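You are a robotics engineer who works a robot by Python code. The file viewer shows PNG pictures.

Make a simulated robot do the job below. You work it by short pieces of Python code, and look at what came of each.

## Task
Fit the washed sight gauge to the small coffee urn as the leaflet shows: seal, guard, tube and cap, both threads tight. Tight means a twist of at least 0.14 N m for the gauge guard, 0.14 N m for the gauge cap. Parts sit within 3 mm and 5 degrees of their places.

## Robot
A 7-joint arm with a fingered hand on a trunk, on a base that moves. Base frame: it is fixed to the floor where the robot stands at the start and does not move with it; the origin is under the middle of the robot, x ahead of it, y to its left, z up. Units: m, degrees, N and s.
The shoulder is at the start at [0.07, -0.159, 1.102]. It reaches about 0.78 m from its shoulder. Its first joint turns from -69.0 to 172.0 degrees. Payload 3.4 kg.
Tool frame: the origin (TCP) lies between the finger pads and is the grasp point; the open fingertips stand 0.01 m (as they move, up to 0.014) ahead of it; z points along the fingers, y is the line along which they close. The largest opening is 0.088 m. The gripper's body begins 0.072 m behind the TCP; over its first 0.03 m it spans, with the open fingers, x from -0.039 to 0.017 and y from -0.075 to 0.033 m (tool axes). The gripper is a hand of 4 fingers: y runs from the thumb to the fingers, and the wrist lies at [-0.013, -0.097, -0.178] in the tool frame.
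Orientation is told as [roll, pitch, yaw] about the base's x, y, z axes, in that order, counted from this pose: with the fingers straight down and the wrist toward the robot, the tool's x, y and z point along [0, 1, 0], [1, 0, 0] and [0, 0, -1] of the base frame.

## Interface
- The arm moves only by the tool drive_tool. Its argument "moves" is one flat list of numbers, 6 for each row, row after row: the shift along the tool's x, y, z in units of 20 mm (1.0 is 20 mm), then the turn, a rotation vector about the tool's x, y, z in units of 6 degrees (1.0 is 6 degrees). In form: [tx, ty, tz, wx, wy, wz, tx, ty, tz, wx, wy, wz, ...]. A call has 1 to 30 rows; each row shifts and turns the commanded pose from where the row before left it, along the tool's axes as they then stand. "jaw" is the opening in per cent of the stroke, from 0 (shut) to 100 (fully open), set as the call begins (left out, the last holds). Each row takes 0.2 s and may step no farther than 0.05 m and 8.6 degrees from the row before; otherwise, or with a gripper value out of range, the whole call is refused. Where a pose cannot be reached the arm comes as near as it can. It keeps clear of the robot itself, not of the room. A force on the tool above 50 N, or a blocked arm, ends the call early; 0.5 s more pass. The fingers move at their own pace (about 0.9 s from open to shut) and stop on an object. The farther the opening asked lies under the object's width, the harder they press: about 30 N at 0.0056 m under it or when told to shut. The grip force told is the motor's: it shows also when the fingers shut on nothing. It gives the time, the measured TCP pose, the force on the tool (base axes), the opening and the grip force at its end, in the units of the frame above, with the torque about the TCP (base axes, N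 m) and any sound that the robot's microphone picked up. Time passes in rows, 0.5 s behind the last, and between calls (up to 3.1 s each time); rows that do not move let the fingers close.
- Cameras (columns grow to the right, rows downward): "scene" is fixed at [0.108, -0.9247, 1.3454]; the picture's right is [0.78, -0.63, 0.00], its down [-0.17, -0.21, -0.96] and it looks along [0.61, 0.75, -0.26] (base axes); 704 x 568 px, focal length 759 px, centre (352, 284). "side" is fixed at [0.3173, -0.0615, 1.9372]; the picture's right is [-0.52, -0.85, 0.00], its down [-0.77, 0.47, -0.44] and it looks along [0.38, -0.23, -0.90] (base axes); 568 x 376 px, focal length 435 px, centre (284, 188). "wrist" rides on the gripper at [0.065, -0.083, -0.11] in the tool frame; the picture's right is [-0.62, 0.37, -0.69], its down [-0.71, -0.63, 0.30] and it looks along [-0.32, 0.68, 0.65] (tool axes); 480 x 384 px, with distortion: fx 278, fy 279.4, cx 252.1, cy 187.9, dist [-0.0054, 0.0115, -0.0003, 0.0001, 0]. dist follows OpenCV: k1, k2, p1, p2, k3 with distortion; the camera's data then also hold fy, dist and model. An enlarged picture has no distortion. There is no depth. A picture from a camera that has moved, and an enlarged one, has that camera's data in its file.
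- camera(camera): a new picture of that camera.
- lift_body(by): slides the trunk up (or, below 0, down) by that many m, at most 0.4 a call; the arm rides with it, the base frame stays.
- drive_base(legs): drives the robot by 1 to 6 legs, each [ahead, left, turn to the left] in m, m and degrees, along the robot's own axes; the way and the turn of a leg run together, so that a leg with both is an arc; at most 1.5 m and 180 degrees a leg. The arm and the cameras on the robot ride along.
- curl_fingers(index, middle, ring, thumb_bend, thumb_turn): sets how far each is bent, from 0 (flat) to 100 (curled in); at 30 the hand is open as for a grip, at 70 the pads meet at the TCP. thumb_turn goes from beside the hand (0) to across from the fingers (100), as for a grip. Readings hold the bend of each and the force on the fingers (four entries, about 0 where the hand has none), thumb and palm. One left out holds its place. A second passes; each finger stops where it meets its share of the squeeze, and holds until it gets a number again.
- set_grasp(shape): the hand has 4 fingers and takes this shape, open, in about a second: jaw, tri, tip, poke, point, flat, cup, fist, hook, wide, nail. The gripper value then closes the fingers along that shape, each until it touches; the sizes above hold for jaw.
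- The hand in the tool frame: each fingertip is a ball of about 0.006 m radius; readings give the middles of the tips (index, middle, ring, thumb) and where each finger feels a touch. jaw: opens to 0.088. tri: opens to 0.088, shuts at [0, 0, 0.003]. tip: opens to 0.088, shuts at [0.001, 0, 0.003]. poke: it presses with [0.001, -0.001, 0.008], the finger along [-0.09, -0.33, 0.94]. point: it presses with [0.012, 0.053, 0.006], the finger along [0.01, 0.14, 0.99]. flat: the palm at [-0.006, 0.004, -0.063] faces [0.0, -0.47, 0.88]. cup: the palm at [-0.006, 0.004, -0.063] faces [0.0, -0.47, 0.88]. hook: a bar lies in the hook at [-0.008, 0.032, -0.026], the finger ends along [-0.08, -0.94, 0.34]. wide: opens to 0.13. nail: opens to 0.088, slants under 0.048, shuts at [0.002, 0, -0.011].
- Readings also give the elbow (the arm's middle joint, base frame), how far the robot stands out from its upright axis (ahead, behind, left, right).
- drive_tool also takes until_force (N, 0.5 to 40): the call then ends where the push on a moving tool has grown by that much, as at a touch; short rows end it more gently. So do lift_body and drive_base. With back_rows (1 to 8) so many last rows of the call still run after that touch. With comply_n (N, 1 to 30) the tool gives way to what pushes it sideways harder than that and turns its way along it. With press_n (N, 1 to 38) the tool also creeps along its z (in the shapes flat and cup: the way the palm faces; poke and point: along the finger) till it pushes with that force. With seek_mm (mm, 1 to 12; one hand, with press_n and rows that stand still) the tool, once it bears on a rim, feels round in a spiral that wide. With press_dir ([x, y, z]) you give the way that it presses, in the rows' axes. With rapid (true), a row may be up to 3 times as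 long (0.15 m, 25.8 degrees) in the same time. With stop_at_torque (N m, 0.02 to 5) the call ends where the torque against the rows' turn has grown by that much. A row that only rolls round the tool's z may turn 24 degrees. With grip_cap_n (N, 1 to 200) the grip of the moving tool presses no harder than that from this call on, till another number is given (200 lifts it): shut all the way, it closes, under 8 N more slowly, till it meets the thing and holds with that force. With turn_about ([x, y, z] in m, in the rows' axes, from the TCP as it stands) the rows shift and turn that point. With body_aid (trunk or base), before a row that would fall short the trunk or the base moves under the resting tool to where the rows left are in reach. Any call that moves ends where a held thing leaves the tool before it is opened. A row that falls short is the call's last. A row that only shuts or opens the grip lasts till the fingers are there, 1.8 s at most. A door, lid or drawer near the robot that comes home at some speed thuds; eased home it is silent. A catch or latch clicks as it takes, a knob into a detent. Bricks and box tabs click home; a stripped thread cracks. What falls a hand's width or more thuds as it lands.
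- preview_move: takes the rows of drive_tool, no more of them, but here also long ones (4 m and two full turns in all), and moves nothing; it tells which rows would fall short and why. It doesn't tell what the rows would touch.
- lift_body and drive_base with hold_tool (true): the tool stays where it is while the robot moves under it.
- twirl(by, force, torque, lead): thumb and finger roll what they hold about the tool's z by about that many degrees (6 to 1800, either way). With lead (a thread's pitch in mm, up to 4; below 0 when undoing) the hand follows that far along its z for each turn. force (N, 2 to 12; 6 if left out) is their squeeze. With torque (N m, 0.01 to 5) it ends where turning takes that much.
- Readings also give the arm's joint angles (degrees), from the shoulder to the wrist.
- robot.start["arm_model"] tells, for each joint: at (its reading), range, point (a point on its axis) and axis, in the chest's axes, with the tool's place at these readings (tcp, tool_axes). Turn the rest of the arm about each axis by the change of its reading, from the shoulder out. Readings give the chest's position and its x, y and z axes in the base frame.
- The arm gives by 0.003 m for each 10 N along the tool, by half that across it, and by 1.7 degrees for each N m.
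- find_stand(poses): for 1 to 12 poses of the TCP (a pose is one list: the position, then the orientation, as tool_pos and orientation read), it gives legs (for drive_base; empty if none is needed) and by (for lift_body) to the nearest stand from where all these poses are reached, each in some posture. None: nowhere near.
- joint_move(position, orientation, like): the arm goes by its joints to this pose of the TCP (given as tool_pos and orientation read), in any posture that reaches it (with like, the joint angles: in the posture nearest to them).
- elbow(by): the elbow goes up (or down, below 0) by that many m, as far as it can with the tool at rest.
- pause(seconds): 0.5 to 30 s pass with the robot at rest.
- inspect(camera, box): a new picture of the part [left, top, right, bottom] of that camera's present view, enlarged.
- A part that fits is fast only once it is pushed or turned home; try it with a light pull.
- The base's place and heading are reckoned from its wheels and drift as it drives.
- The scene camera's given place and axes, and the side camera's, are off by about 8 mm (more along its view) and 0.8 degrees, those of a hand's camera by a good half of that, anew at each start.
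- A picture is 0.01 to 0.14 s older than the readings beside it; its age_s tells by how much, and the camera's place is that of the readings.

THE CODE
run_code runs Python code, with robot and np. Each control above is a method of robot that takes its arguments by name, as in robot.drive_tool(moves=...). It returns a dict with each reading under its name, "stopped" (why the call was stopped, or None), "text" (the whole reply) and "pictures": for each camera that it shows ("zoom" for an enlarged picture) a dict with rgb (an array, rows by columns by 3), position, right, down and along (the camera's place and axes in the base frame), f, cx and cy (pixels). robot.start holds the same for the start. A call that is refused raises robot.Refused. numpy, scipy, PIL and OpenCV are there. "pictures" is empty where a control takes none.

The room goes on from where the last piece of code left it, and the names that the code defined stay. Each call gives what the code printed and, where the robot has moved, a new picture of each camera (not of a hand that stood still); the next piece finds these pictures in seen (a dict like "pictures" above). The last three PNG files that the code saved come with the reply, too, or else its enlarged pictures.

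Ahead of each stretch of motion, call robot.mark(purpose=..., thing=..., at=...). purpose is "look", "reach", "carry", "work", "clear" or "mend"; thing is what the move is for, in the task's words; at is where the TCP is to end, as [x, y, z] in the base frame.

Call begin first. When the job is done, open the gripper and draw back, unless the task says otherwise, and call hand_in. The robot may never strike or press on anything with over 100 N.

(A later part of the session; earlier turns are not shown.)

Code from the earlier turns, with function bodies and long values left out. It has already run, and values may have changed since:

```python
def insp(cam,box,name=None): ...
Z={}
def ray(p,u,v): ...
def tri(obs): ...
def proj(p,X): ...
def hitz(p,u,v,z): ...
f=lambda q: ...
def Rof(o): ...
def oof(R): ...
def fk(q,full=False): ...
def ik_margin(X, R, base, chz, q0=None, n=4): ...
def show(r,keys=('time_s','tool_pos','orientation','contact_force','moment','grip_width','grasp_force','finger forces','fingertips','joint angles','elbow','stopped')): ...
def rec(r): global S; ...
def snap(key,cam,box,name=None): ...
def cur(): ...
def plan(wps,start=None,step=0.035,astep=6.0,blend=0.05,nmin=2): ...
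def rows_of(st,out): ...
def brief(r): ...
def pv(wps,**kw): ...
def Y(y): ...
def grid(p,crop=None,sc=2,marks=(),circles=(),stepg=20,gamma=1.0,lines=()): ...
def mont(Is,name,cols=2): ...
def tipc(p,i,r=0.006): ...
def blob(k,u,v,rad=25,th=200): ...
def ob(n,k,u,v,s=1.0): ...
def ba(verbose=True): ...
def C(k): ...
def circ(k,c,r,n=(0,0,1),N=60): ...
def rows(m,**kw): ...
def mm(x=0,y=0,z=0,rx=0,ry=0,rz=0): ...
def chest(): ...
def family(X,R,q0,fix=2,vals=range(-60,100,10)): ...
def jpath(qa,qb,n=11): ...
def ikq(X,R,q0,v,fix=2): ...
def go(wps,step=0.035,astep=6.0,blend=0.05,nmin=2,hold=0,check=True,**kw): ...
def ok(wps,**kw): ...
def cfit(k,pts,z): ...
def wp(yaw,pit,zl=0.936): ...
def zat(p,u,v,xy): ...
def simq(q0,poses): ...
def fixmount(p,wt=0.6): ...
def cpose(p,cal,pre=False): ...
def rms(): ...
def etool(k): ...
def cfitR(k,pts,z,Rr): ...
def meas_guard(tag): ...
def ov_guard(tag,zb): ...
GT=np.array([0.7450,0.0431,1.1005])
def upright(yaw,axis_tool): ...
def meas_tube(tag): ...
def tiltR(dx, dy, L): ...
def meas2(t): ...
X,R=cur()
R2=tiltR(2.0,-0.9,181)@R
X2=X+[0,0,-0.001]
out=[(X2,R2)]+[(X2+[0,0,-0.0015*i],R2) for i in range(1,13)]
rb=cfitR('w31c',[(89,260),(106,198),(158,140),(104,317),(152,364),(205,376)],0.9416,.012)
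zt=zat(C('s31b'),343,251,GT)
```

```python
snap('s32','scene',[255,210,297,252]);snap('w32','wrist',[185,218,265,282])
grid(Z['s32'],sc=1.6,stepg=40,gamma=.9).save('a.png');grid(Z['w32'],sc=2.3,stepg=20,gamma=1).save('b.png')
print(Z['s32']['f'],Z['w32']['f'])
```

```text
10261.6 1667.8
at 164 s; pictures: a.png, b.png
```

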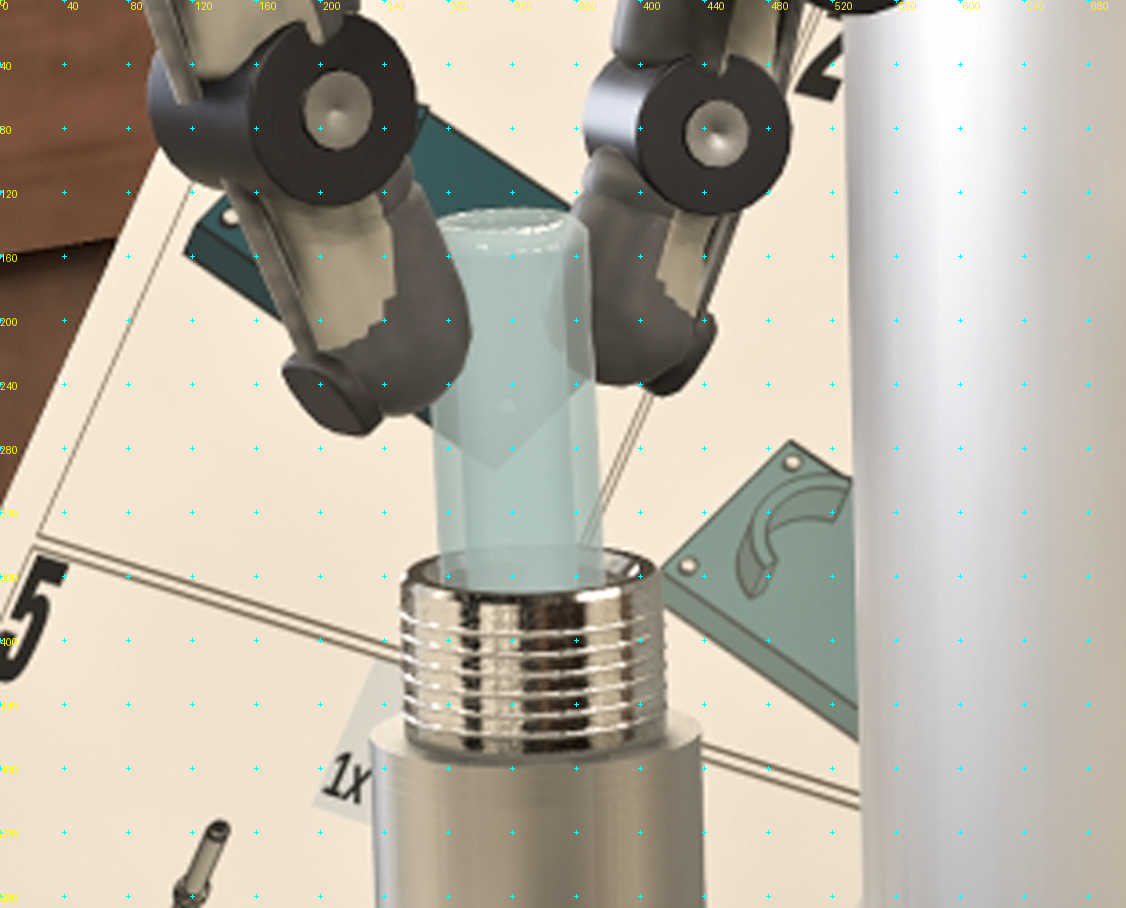

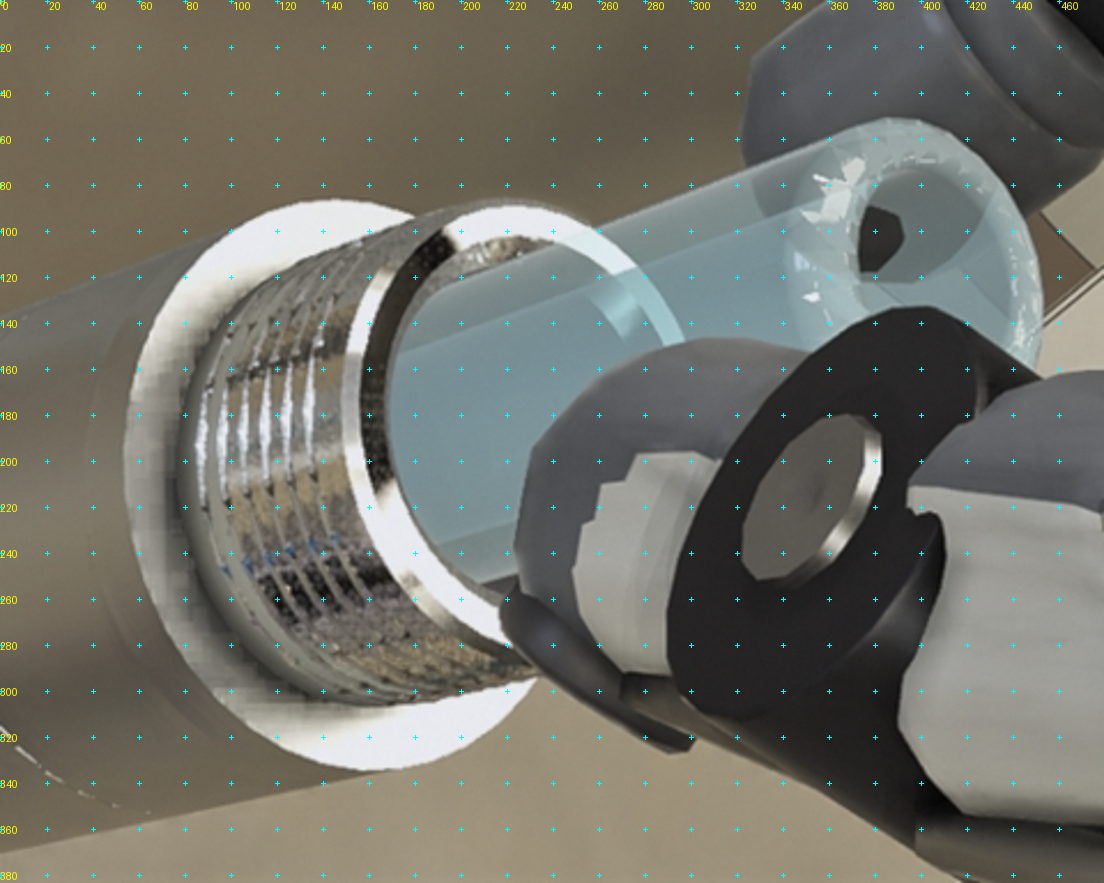

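```python
robot.mark(purpose='mend',thing='tube',at=[0.746,0.041,1.124])
X,R=cur()
R2=tiltR(-0.4,5.7,181)@R
out=[(X+[0,0,0.0025],R),(X+[0,-0.0009,0.003],tiltR(-0.2,2.85,181)@R),(X+[0,-0.0018,0.003],R2)]
rows(rows_of((X,R),out))
def meas3(t):
    snap('s%sa'%t,'scene',[255,210,297,252]);snap('s%sb'%t,'scene',[255,295,297,337]);snap('w%sa'%t,'wrist',[185,218,265,282]);snap('w%sc'%t,'wrist',[95,255,145,295])
    mont([grid(Z[k%t],sc=1,stepg=40) for k in ('s%sa','s%sb')],'a');grid(Z['w%sa'%t],sc=2,stepg=20).save('b.png');grid(Z['w%sc'%t],sc=2,stepg=40,gamma=.6).save('c.png')
meas3('33')
```

```text
{'time_s': 164.8, 'stopped': None, 'tool_pos': [0.746, 0.0417, 1.1248], 'orientation': [2.5, -0.5, -10.3], 'contact_force': [-0.4, -0.8, -0.6], 'moment': [0.03, -0.01, -0.01], 'grip_width': 0.0023, 'grasp_force': 5.8, 'finger forces': [7.0, 0.1, 0.0, 0.0, 7.1, 0.1], 'joint angles': [133.6, 16.7, 52.7, 91.4, 94.7, 58.4, -98.8]}
tips [0.0021, 0.008, 0.0037] [0.0009, -0.0103, 0.0031]
  >> touch: [[0.0019, 0.005, 0.0038], -, -, [0.0013, -0.0073, 0.0026]]
  >> joints allow a turn about the tool's z of: [90.0, -50.0]
at 165 s; pictures: scene, wrist, side, a.png, b.png, c.png
```

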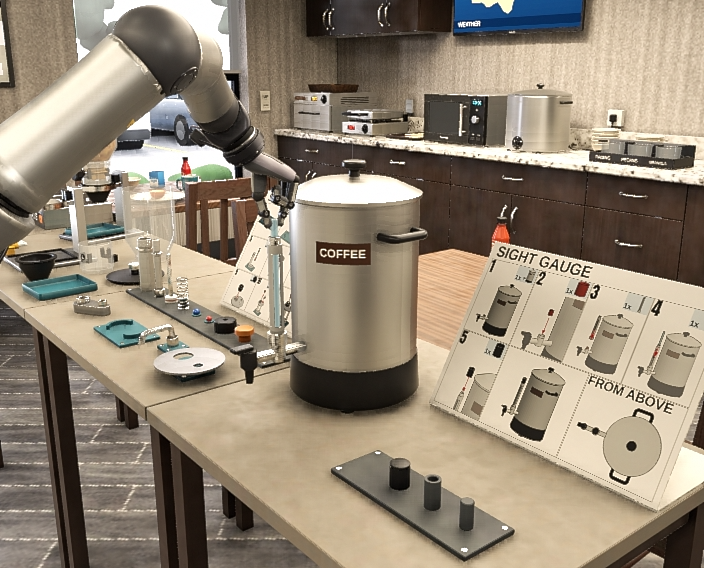

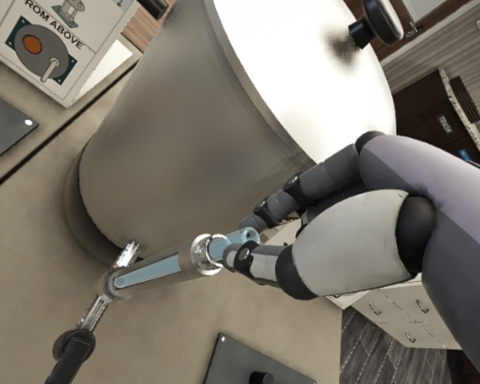

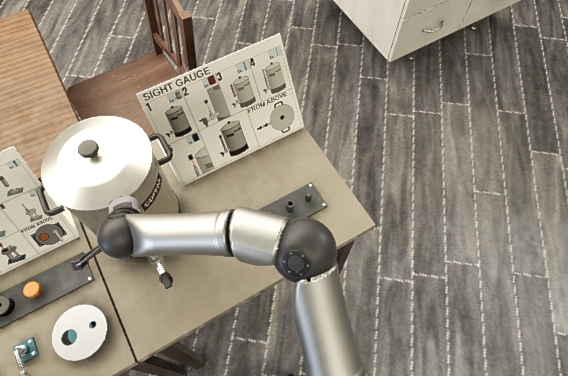

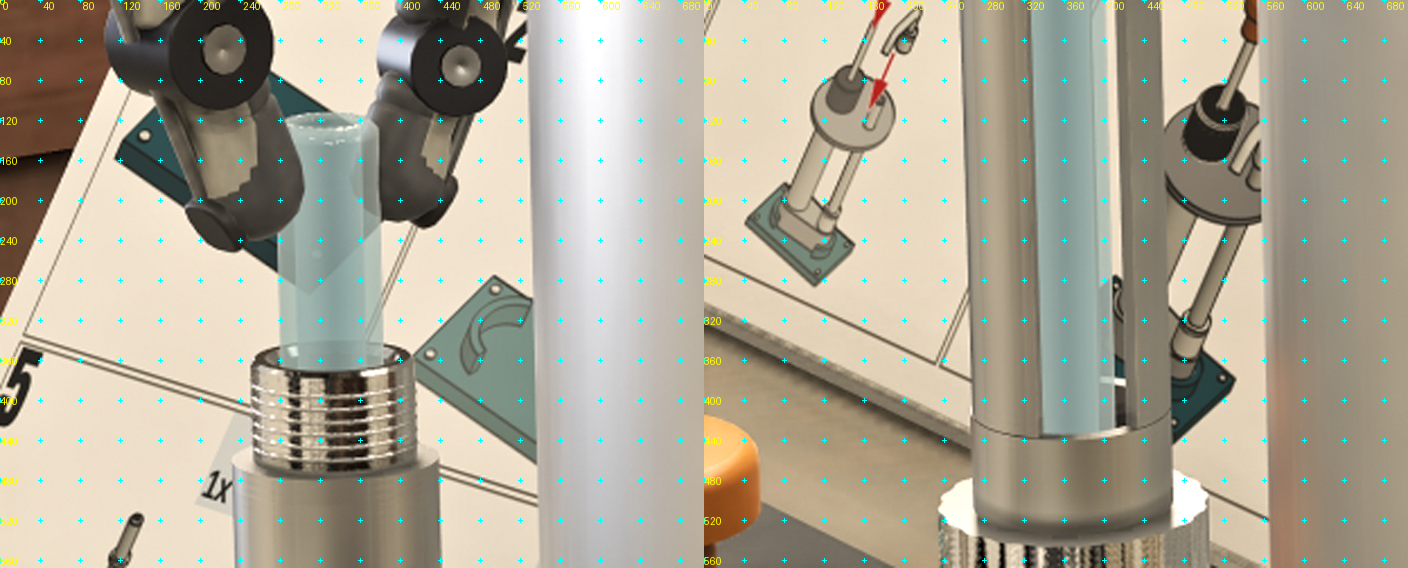

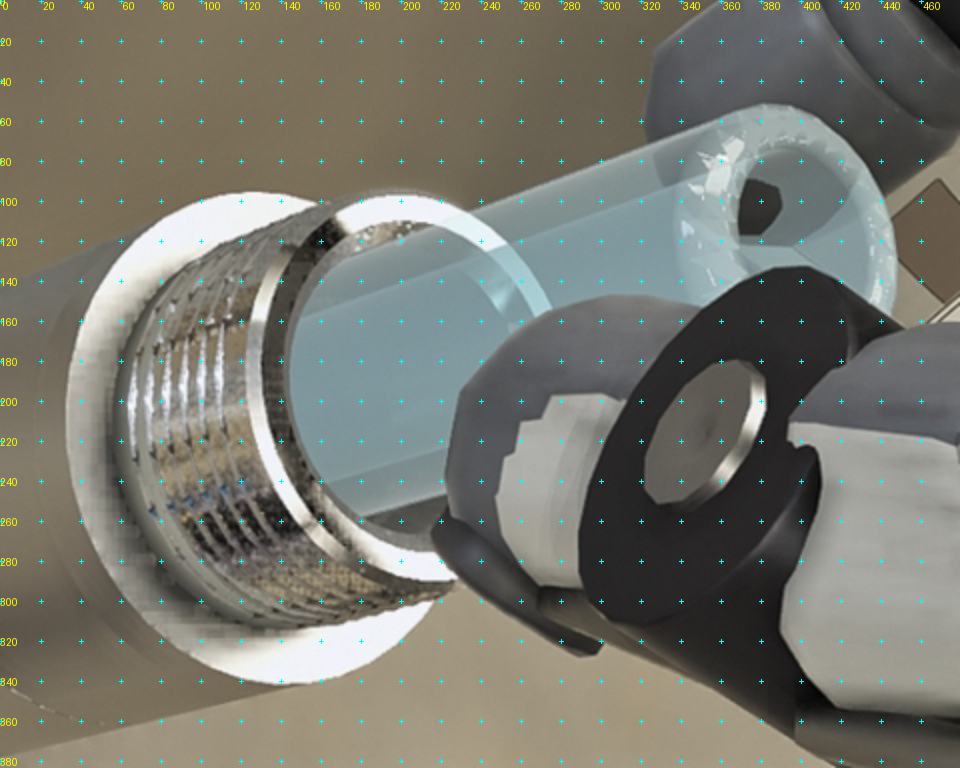

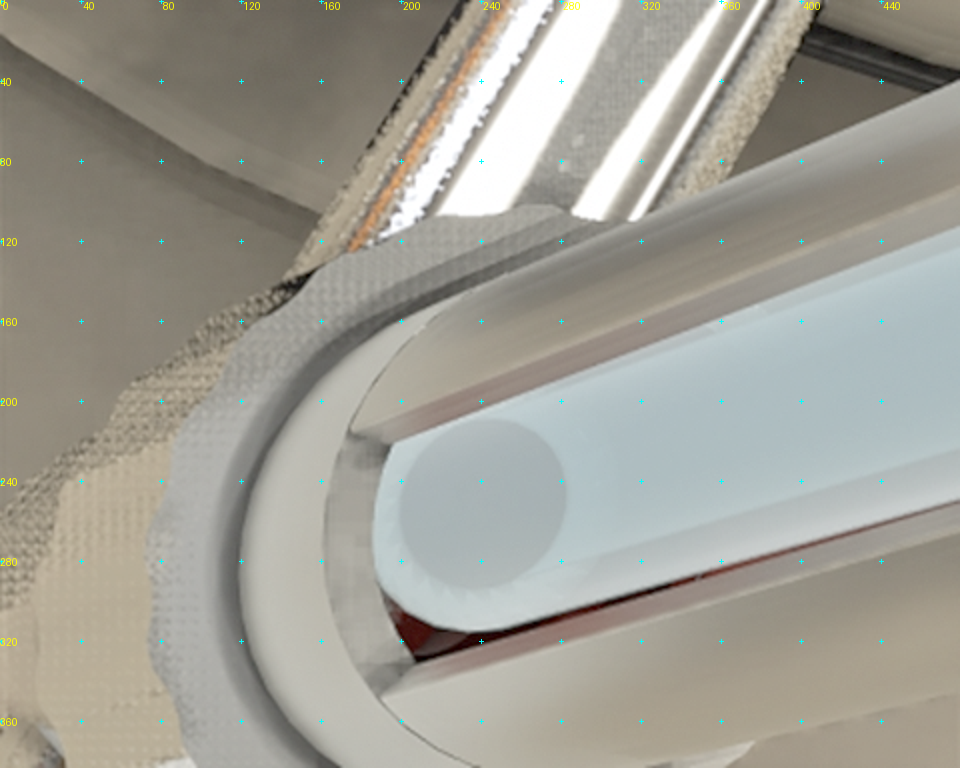

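```python
rb=cfitR('w33c',[(119,288),(136,226),(188,168),(134,345),(168,384)],0.9416,.012);print('guard base',rb)
for z in (0.9435,0.9445,0.9455):
    b=hitz(C('w33c'),241,251,z);d=(b-rb[0])*1000;print(z,d,d[:2]@[.835,-.55])
print(zat(C('s33a'),325,123,GT),zat(C('s32'),315,139,GT))
```

```text
guard base (array([0.7444, 0.0423, 0.9416]), array([251.0178, 272.5191]), np.float64(6.643926420971634e-05))
0.9435 [0.8994 2.3659 1.9   ] -0.5502729556507555
0.9445 [0.6579 2.6114 2.9   ] -0.8869301248621146
0.9455 [0.4163 2.8568 3.9   ] -1.2235872940735593
(np.float64(1.1286722070527044), np.float64(0.0005659921846892444)) (np.float64(1.1268239848523836), np.float64(-0.0006376433256832382))
at 165 s; pictures: none, as the robot has not moved
```

```python
X,R=cur()
X2=X+[-0.0007,-0.0016,0]
out=[(X2,R)]+[(X2+[0,0,-0.0012*i],R) for i in range(1,14)]
robot.mark(purpose='work',thing='tube',at=[0.7453,0.0401,1.112])
rows(rows_of((X,R),out),until_force=4)
meas3('34')
```

```text
{'time_s': 166.9, 'stopped': "stopped in row 8: the force on the tool changed by as much as was asked; the commanded pose now lies on the row's line, as far along as the tool got", 'tool_pos': [0.7463, 0.0393, 1.1201], 'orientation': [2.7, -0.5, -10.2], 'contact_force': [0.7, 1.1, 1.9], 'moment': [-0.01, 0.03, -0.01], 'grip_width': 0.0031, 'grasp_force': 6.1, 'finger forces': [8.3, 0.0, 0.1, 0.0, 8.2, 0.0], 'joint angles': [133.6, 17.1, 52.4, 92.2, 94.1, 58.0, -98.3]}
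tips [0.0021, 0.008, 0.0037] [0.0009, -0.0103, 0.0031]
  >> touch: [[0.0014, 0.0048, 0.004], -, -, [0.0017, -0.0055, 0.0034]]
  >> joints allow a turn about the tool's z of: [90.0, -50.0]
  >> stopped in row 8: the force on the tool changed by as much as was asked; the commanded pose now lies on the row's line, as far along as the tool got
at 167 s; pictures: scene, wrist, side, a.png, b.png, c.png
```

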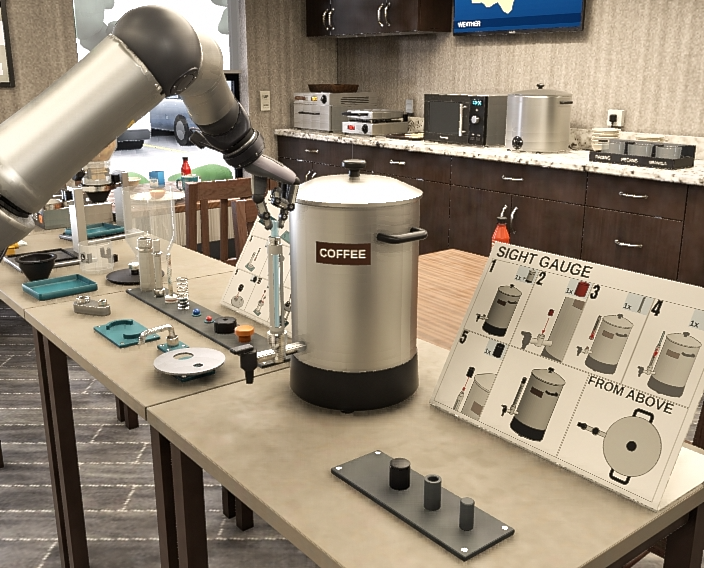

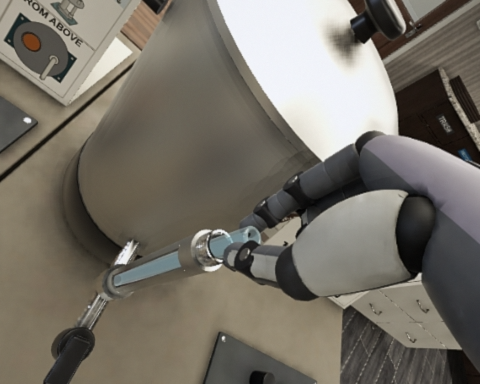

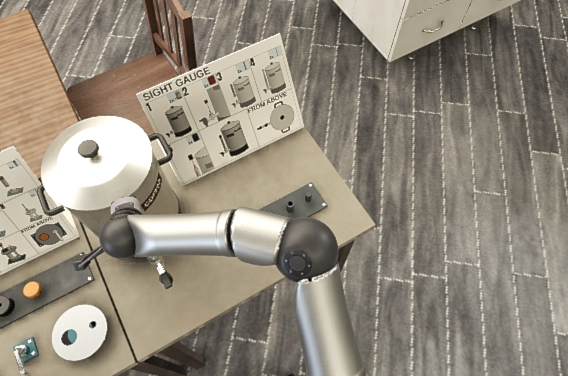

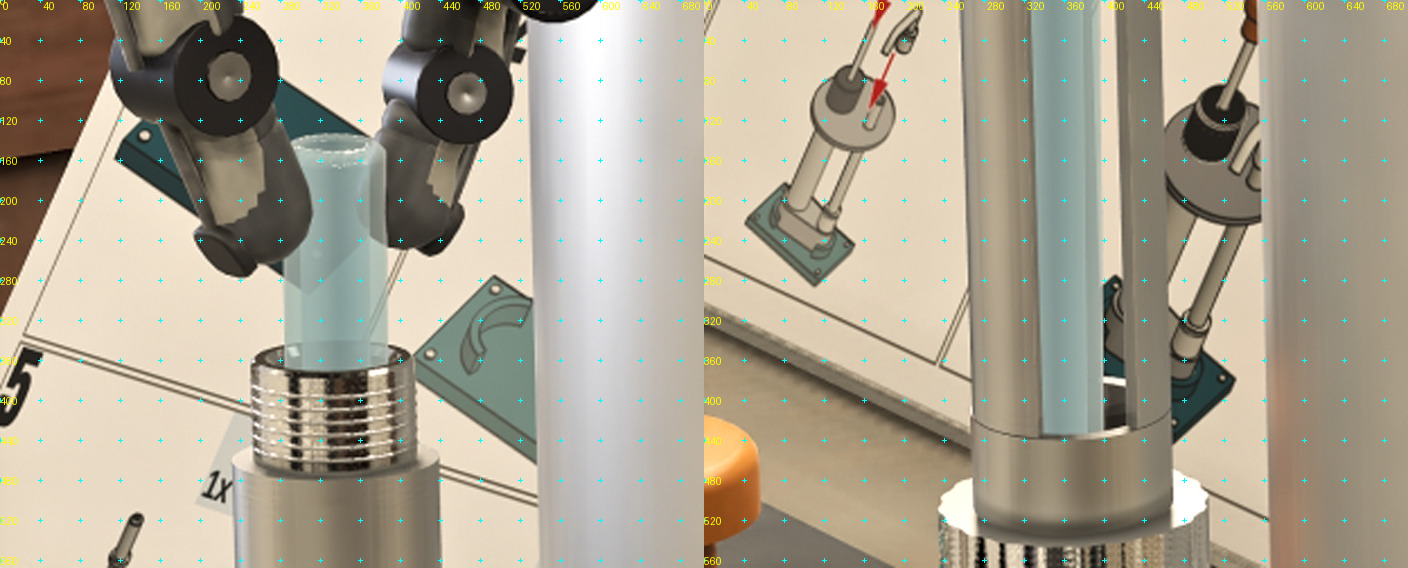

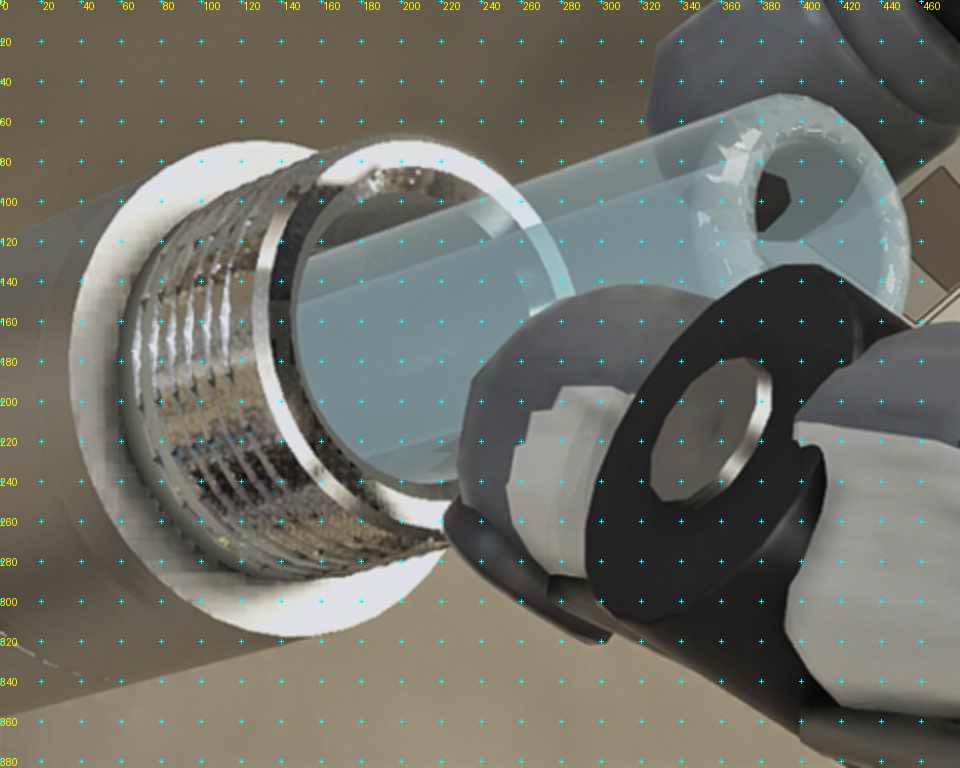

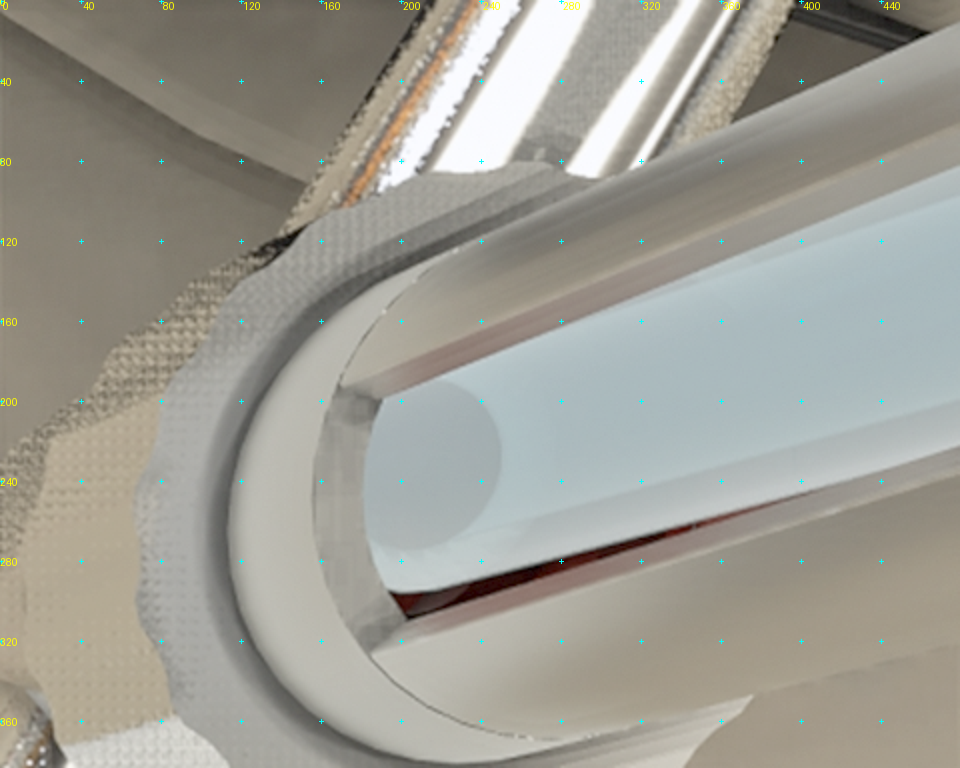

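```python
rb=cfitR('w34c',[(113,265),(130,203),(182,145),(128,322),(176,369),(229,380)],0.9416,.012)
print((hitz(C('w34c'),209,232,0.9412)-rb[0])*1000)
robot.mark(purpose='mend',thing='tube',at=[0.746,0.041,1.123])
X,R=cur()
out=[(X+[0,0.0005,0.0022],R),(X+[0,0.0011,0.0028],tiltR(0.1,-1.8,181)@R),(X+[0,0.0016,0.0028],tiltR(0.2,-3.6,181)@R)]
rows(rows_of((X,R),out)+mm()+mm())
meas3('35')
```

```text
[ 0.0081  3.9394 -0.4   ]
{'time_s': 167.9, 'stopped': None, 'tool_pos': [0.7457, 0.0408, 1.1234], 'orientation': [1.7, -1.0, -10.1], 'contact_force': [-1.2, -0.1, -0.9], 'moment': [0.0, -0.02, -0.03], 'grip_width': 0.0031, 'grasp_force': 5.4, 'finger forces': [8.0, 0.0, 0.1, 0.0, 8.0, 0.1], 'joint angles': [133.8, 16.2, 52.4, 91.7, 94.1, 58.8, -98.4]}
tips [0.0021, 0.008, 0.0037] [0.0009, -0.0103, 0.0031]
  >> mean force: [0.01, -0.51, -0.59]
  >> touch: [[0.0022, 0.0056, 0.0033], -, -, [0.0018, -0.0056, 0.0026]]
  >> joints allow a turn about the tool's z of: [90.0, -50.0]
at 168 s; pictures: scene, wrist, side, a.png, b.png, c.png
```

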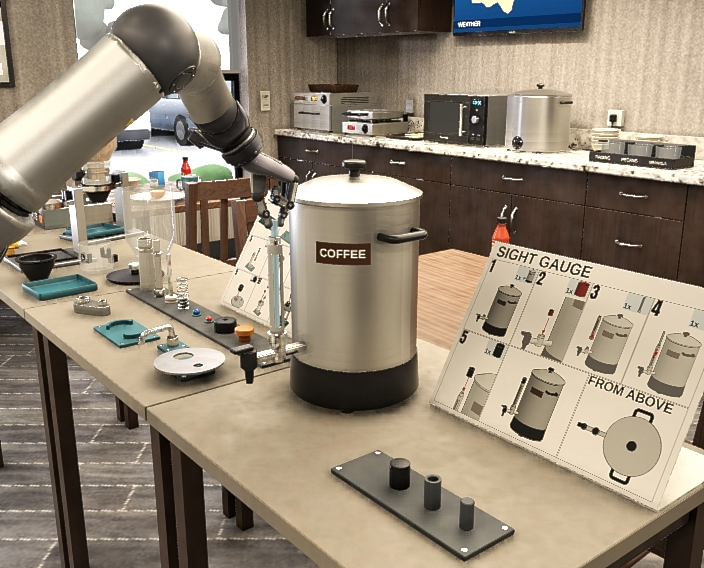

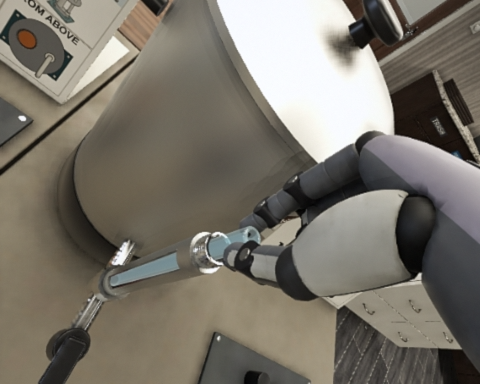

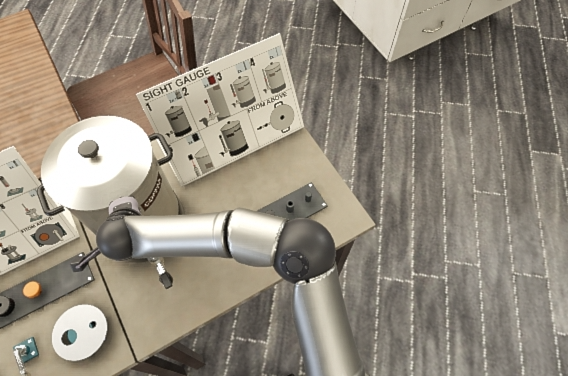

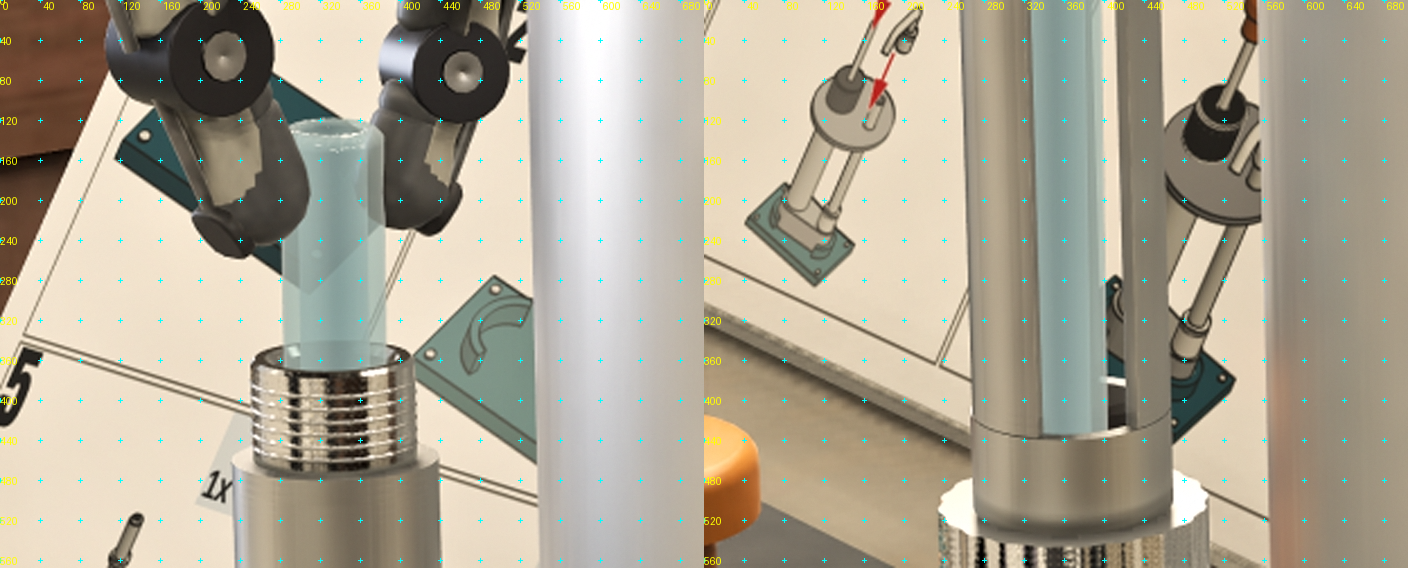

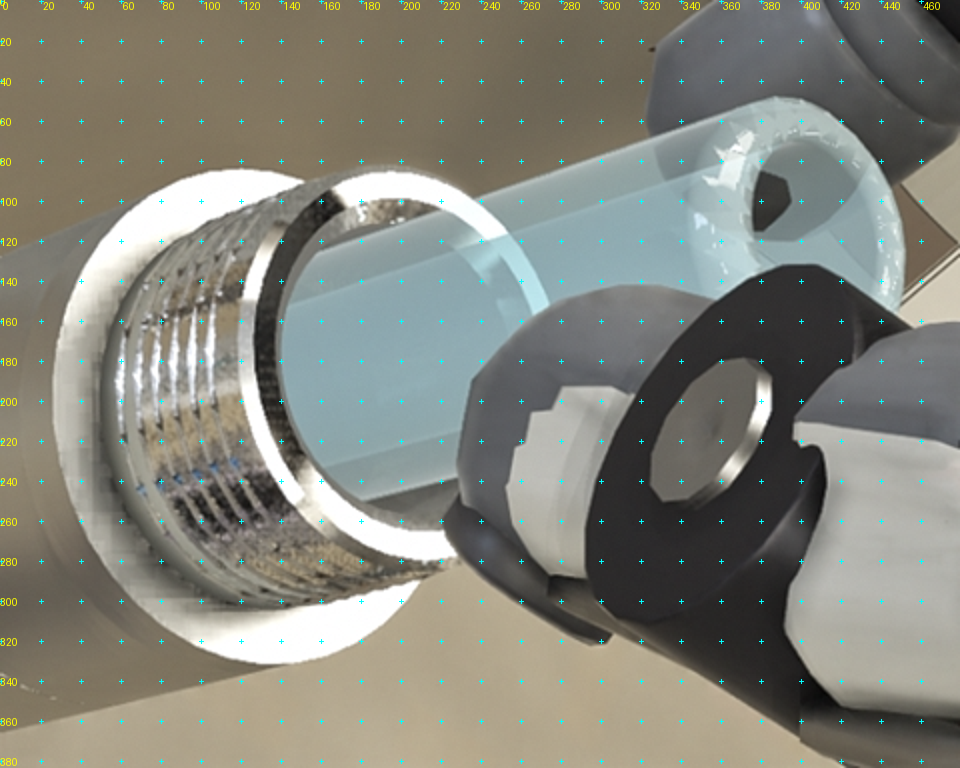

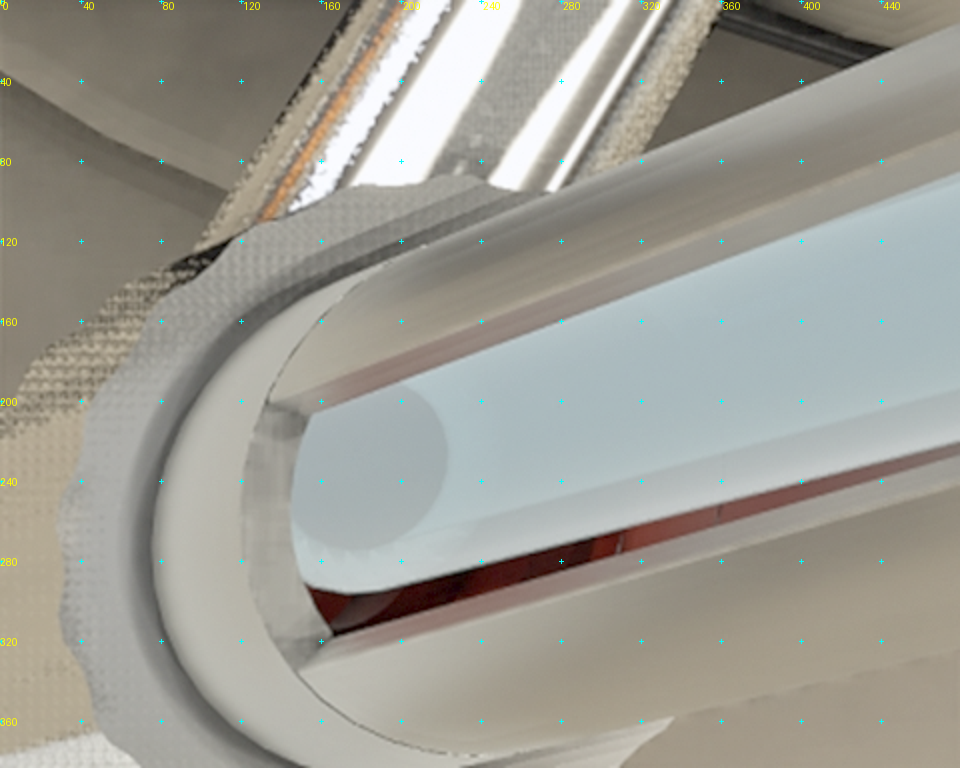

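```python
rb=cfitR('w35c',[(76,272),(93,210),(145,152),(91,329),(139,376)],0.9416,.012)
d=(hitz(C('w35c'),182,232,0.9428)-rb[0])*1000;print(d)
X,R=cur()
out=[(X+[-0.0002,0.0001,0],tiltR(-0.15,-1.9,181)@R),(X+[-0.0004,0.0002,0],tiltR(-0.3,-3.8,181)@R)]
rows(rows_of((X,R),out)+mm())
meas3('36')
```

```text
[0.5411 3.8591 1.2   ]
{'time_s': 168.6, 'stopped': None, 'tool_pos': [0.7452, 0.0402, 1.1232], 'orientation': [0.4, -0.9, -10.2], 'contact_force': [-0.7, -0.2, -0.9], 'moment': [-0.01, 0.02, 0.01], 'grip_width': 0.0031, 'grasp_force': 6.0, 'finger forces': [8.0, 0.1, 0.0, 0.1, 8.1, 0.0], 'joint angles': [133.9, 15.5, 52.4, 91.2, 94.5, 59.8, -99.2]}
tips [0.0021, 0.008, 0.0037] [0.0009, -0.0103, 0.0031]
  >> touch: [[0.0015, 0.0049, 0.0031], -, -, [0.0008, -0.0057, 0.003]]
  >> joints allow a turn about the tool's z of: [90.0, -50.0]
at 169 s; pictures: scene, wrist, side, a.png, b.png, c.png
```

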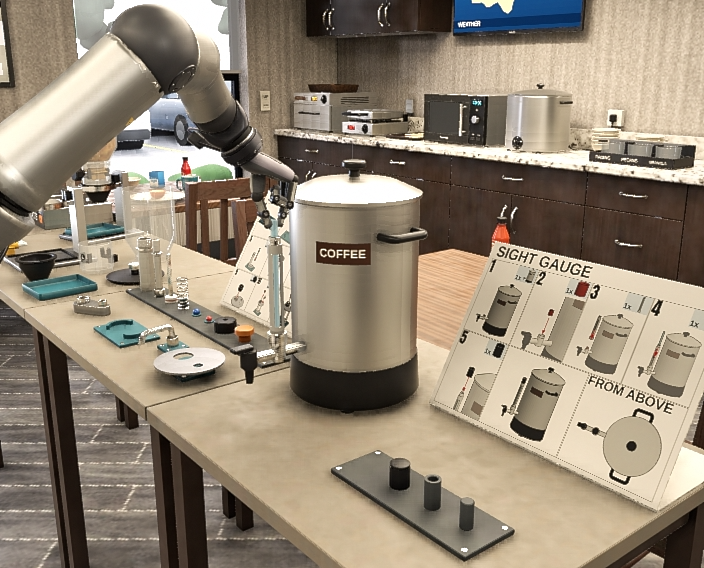

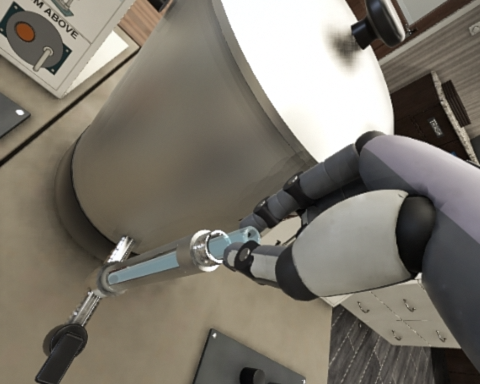

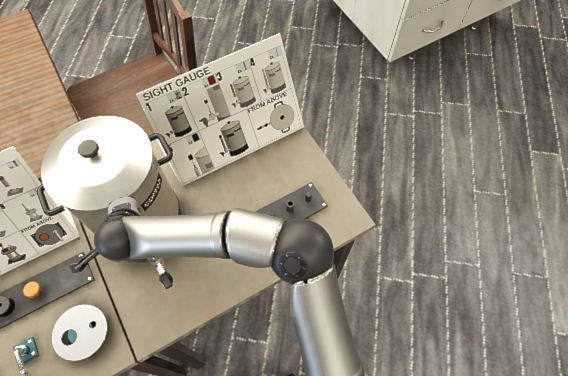

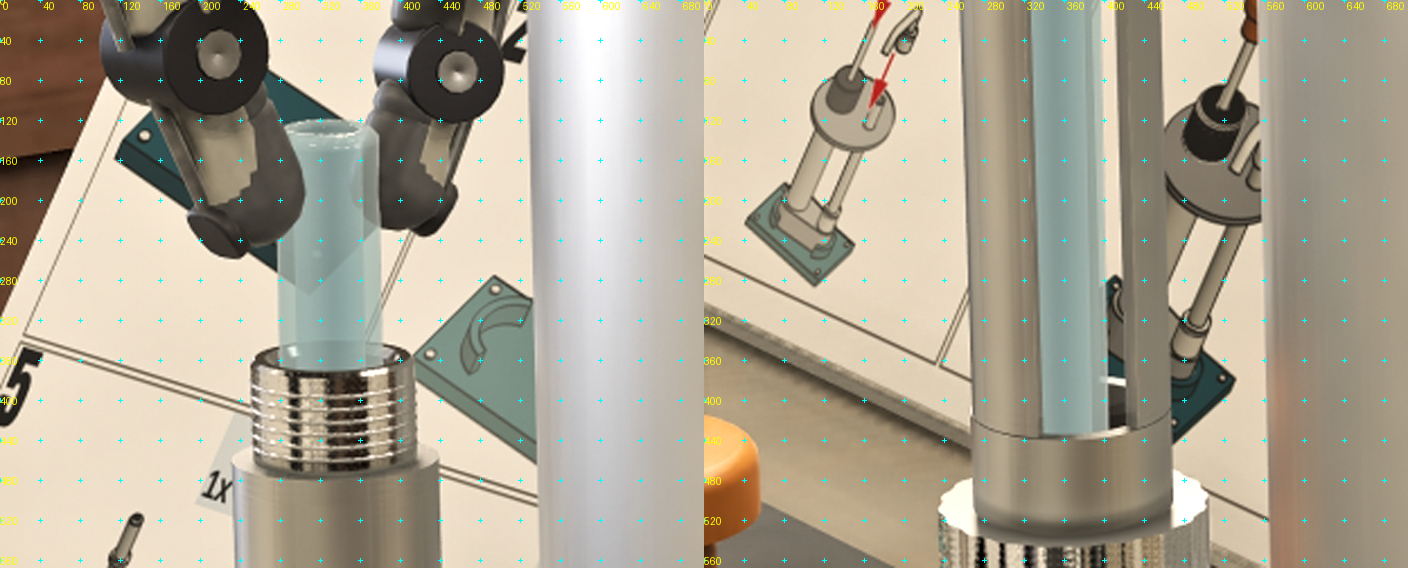

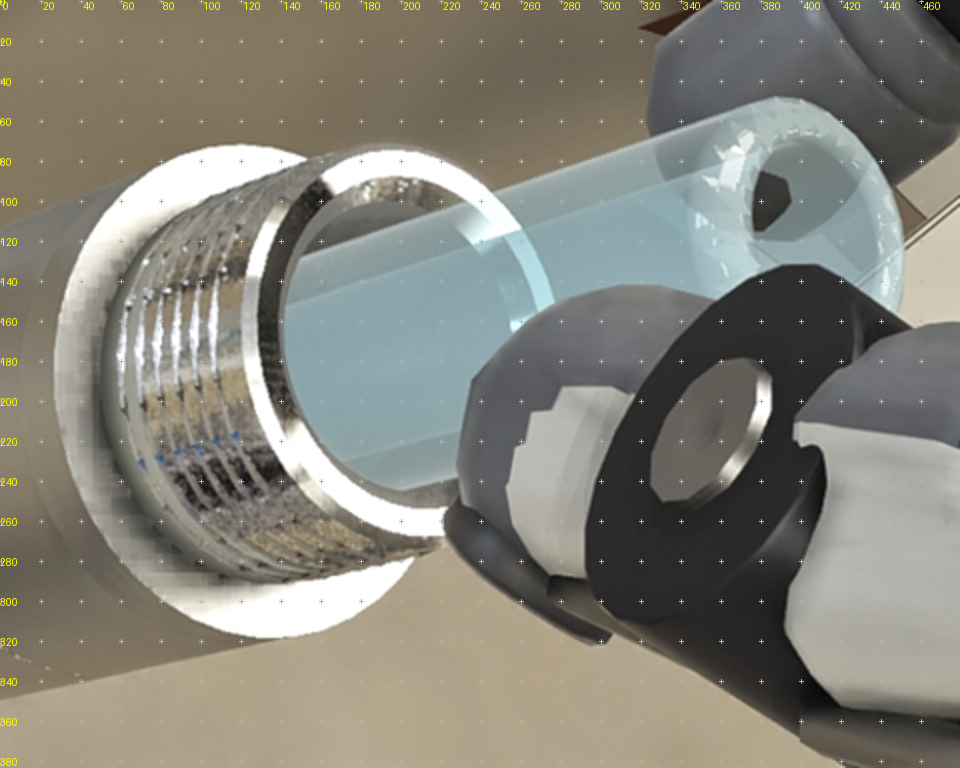

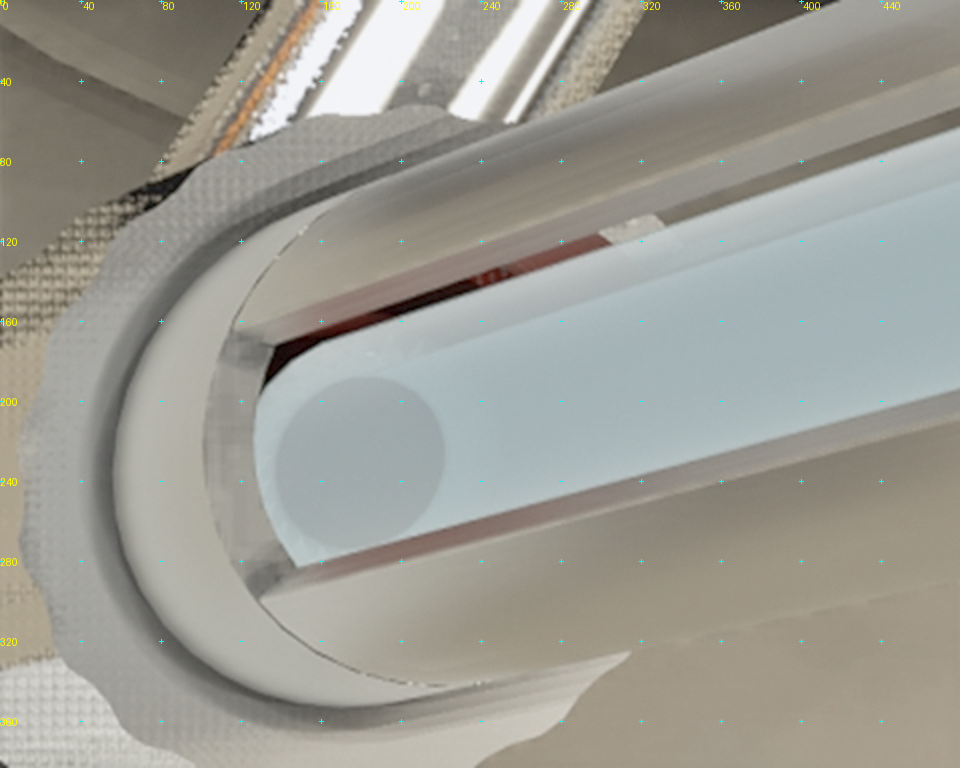

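```python
rb=cfitR('w36c',[(57,235),(74,173),(126,115),(72,292),(120,339),(173,352)],0.9416,.012)
d=(hitz(C('w36c'),180,230,0.9428)-rb[0])*1000;print(d)
X,R=cur()
R2=tiltR(0.5,0,181)@R;X2=X+[0.0005,0.0001,-0.0005]
out=[(X2,R2)]+[(X2+[0,0,-0.0012*i],R2) for i in range(1,13)]
robot.mark(purpose='work',thing='tube',at=[0.7457,0.0404,1.112])
rows(rows_of((X,R),out),until_force=4)
meas3('37')
```

```text
[-1.5171  0.7722  1.2   ]
{'time_s': 171.9, 'stopped': "stopped in row 13: the force on the tool changed by as much as was asked; the commanded pose now lies on the row's line, as far along as the tool got", 'tool_pos': [0.7456, 0.041, 1.1115], 'orientation': [0.5, -1.0, -10.2], 'contact_force': [-0.3, -0.1, 2.4], 'moment': [0.01, -0.01, 0.0], 'grip_width': 0.0025, 'grasp_force': 5.8, 'finger forces': [7.6, 0.0, 0.0, 0.0, 7.6, 0.0], 'joint angles': [132.9, 15.1, 51.7, 91.8, 93.2, 58.7, -97.4]}
tips [0.0021, 0.008, 0.0037] [0.0009, -0.0103, 0.0031]
  >> touch: [[0.0017, 0.0044, 0.0042], -, -, [0.0007, -0.0065, 0.003]]
  >> joints allow a turn about the tool's z of: [90.0, -50.0]
  >> stopped in row 13: the force on the tool changed by as much as was asked; the commanded pose now lies on the row's line, as far along as the tool got
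at 172 s; pictures: scene, wrist, side, a.png, b.png, c.png
```

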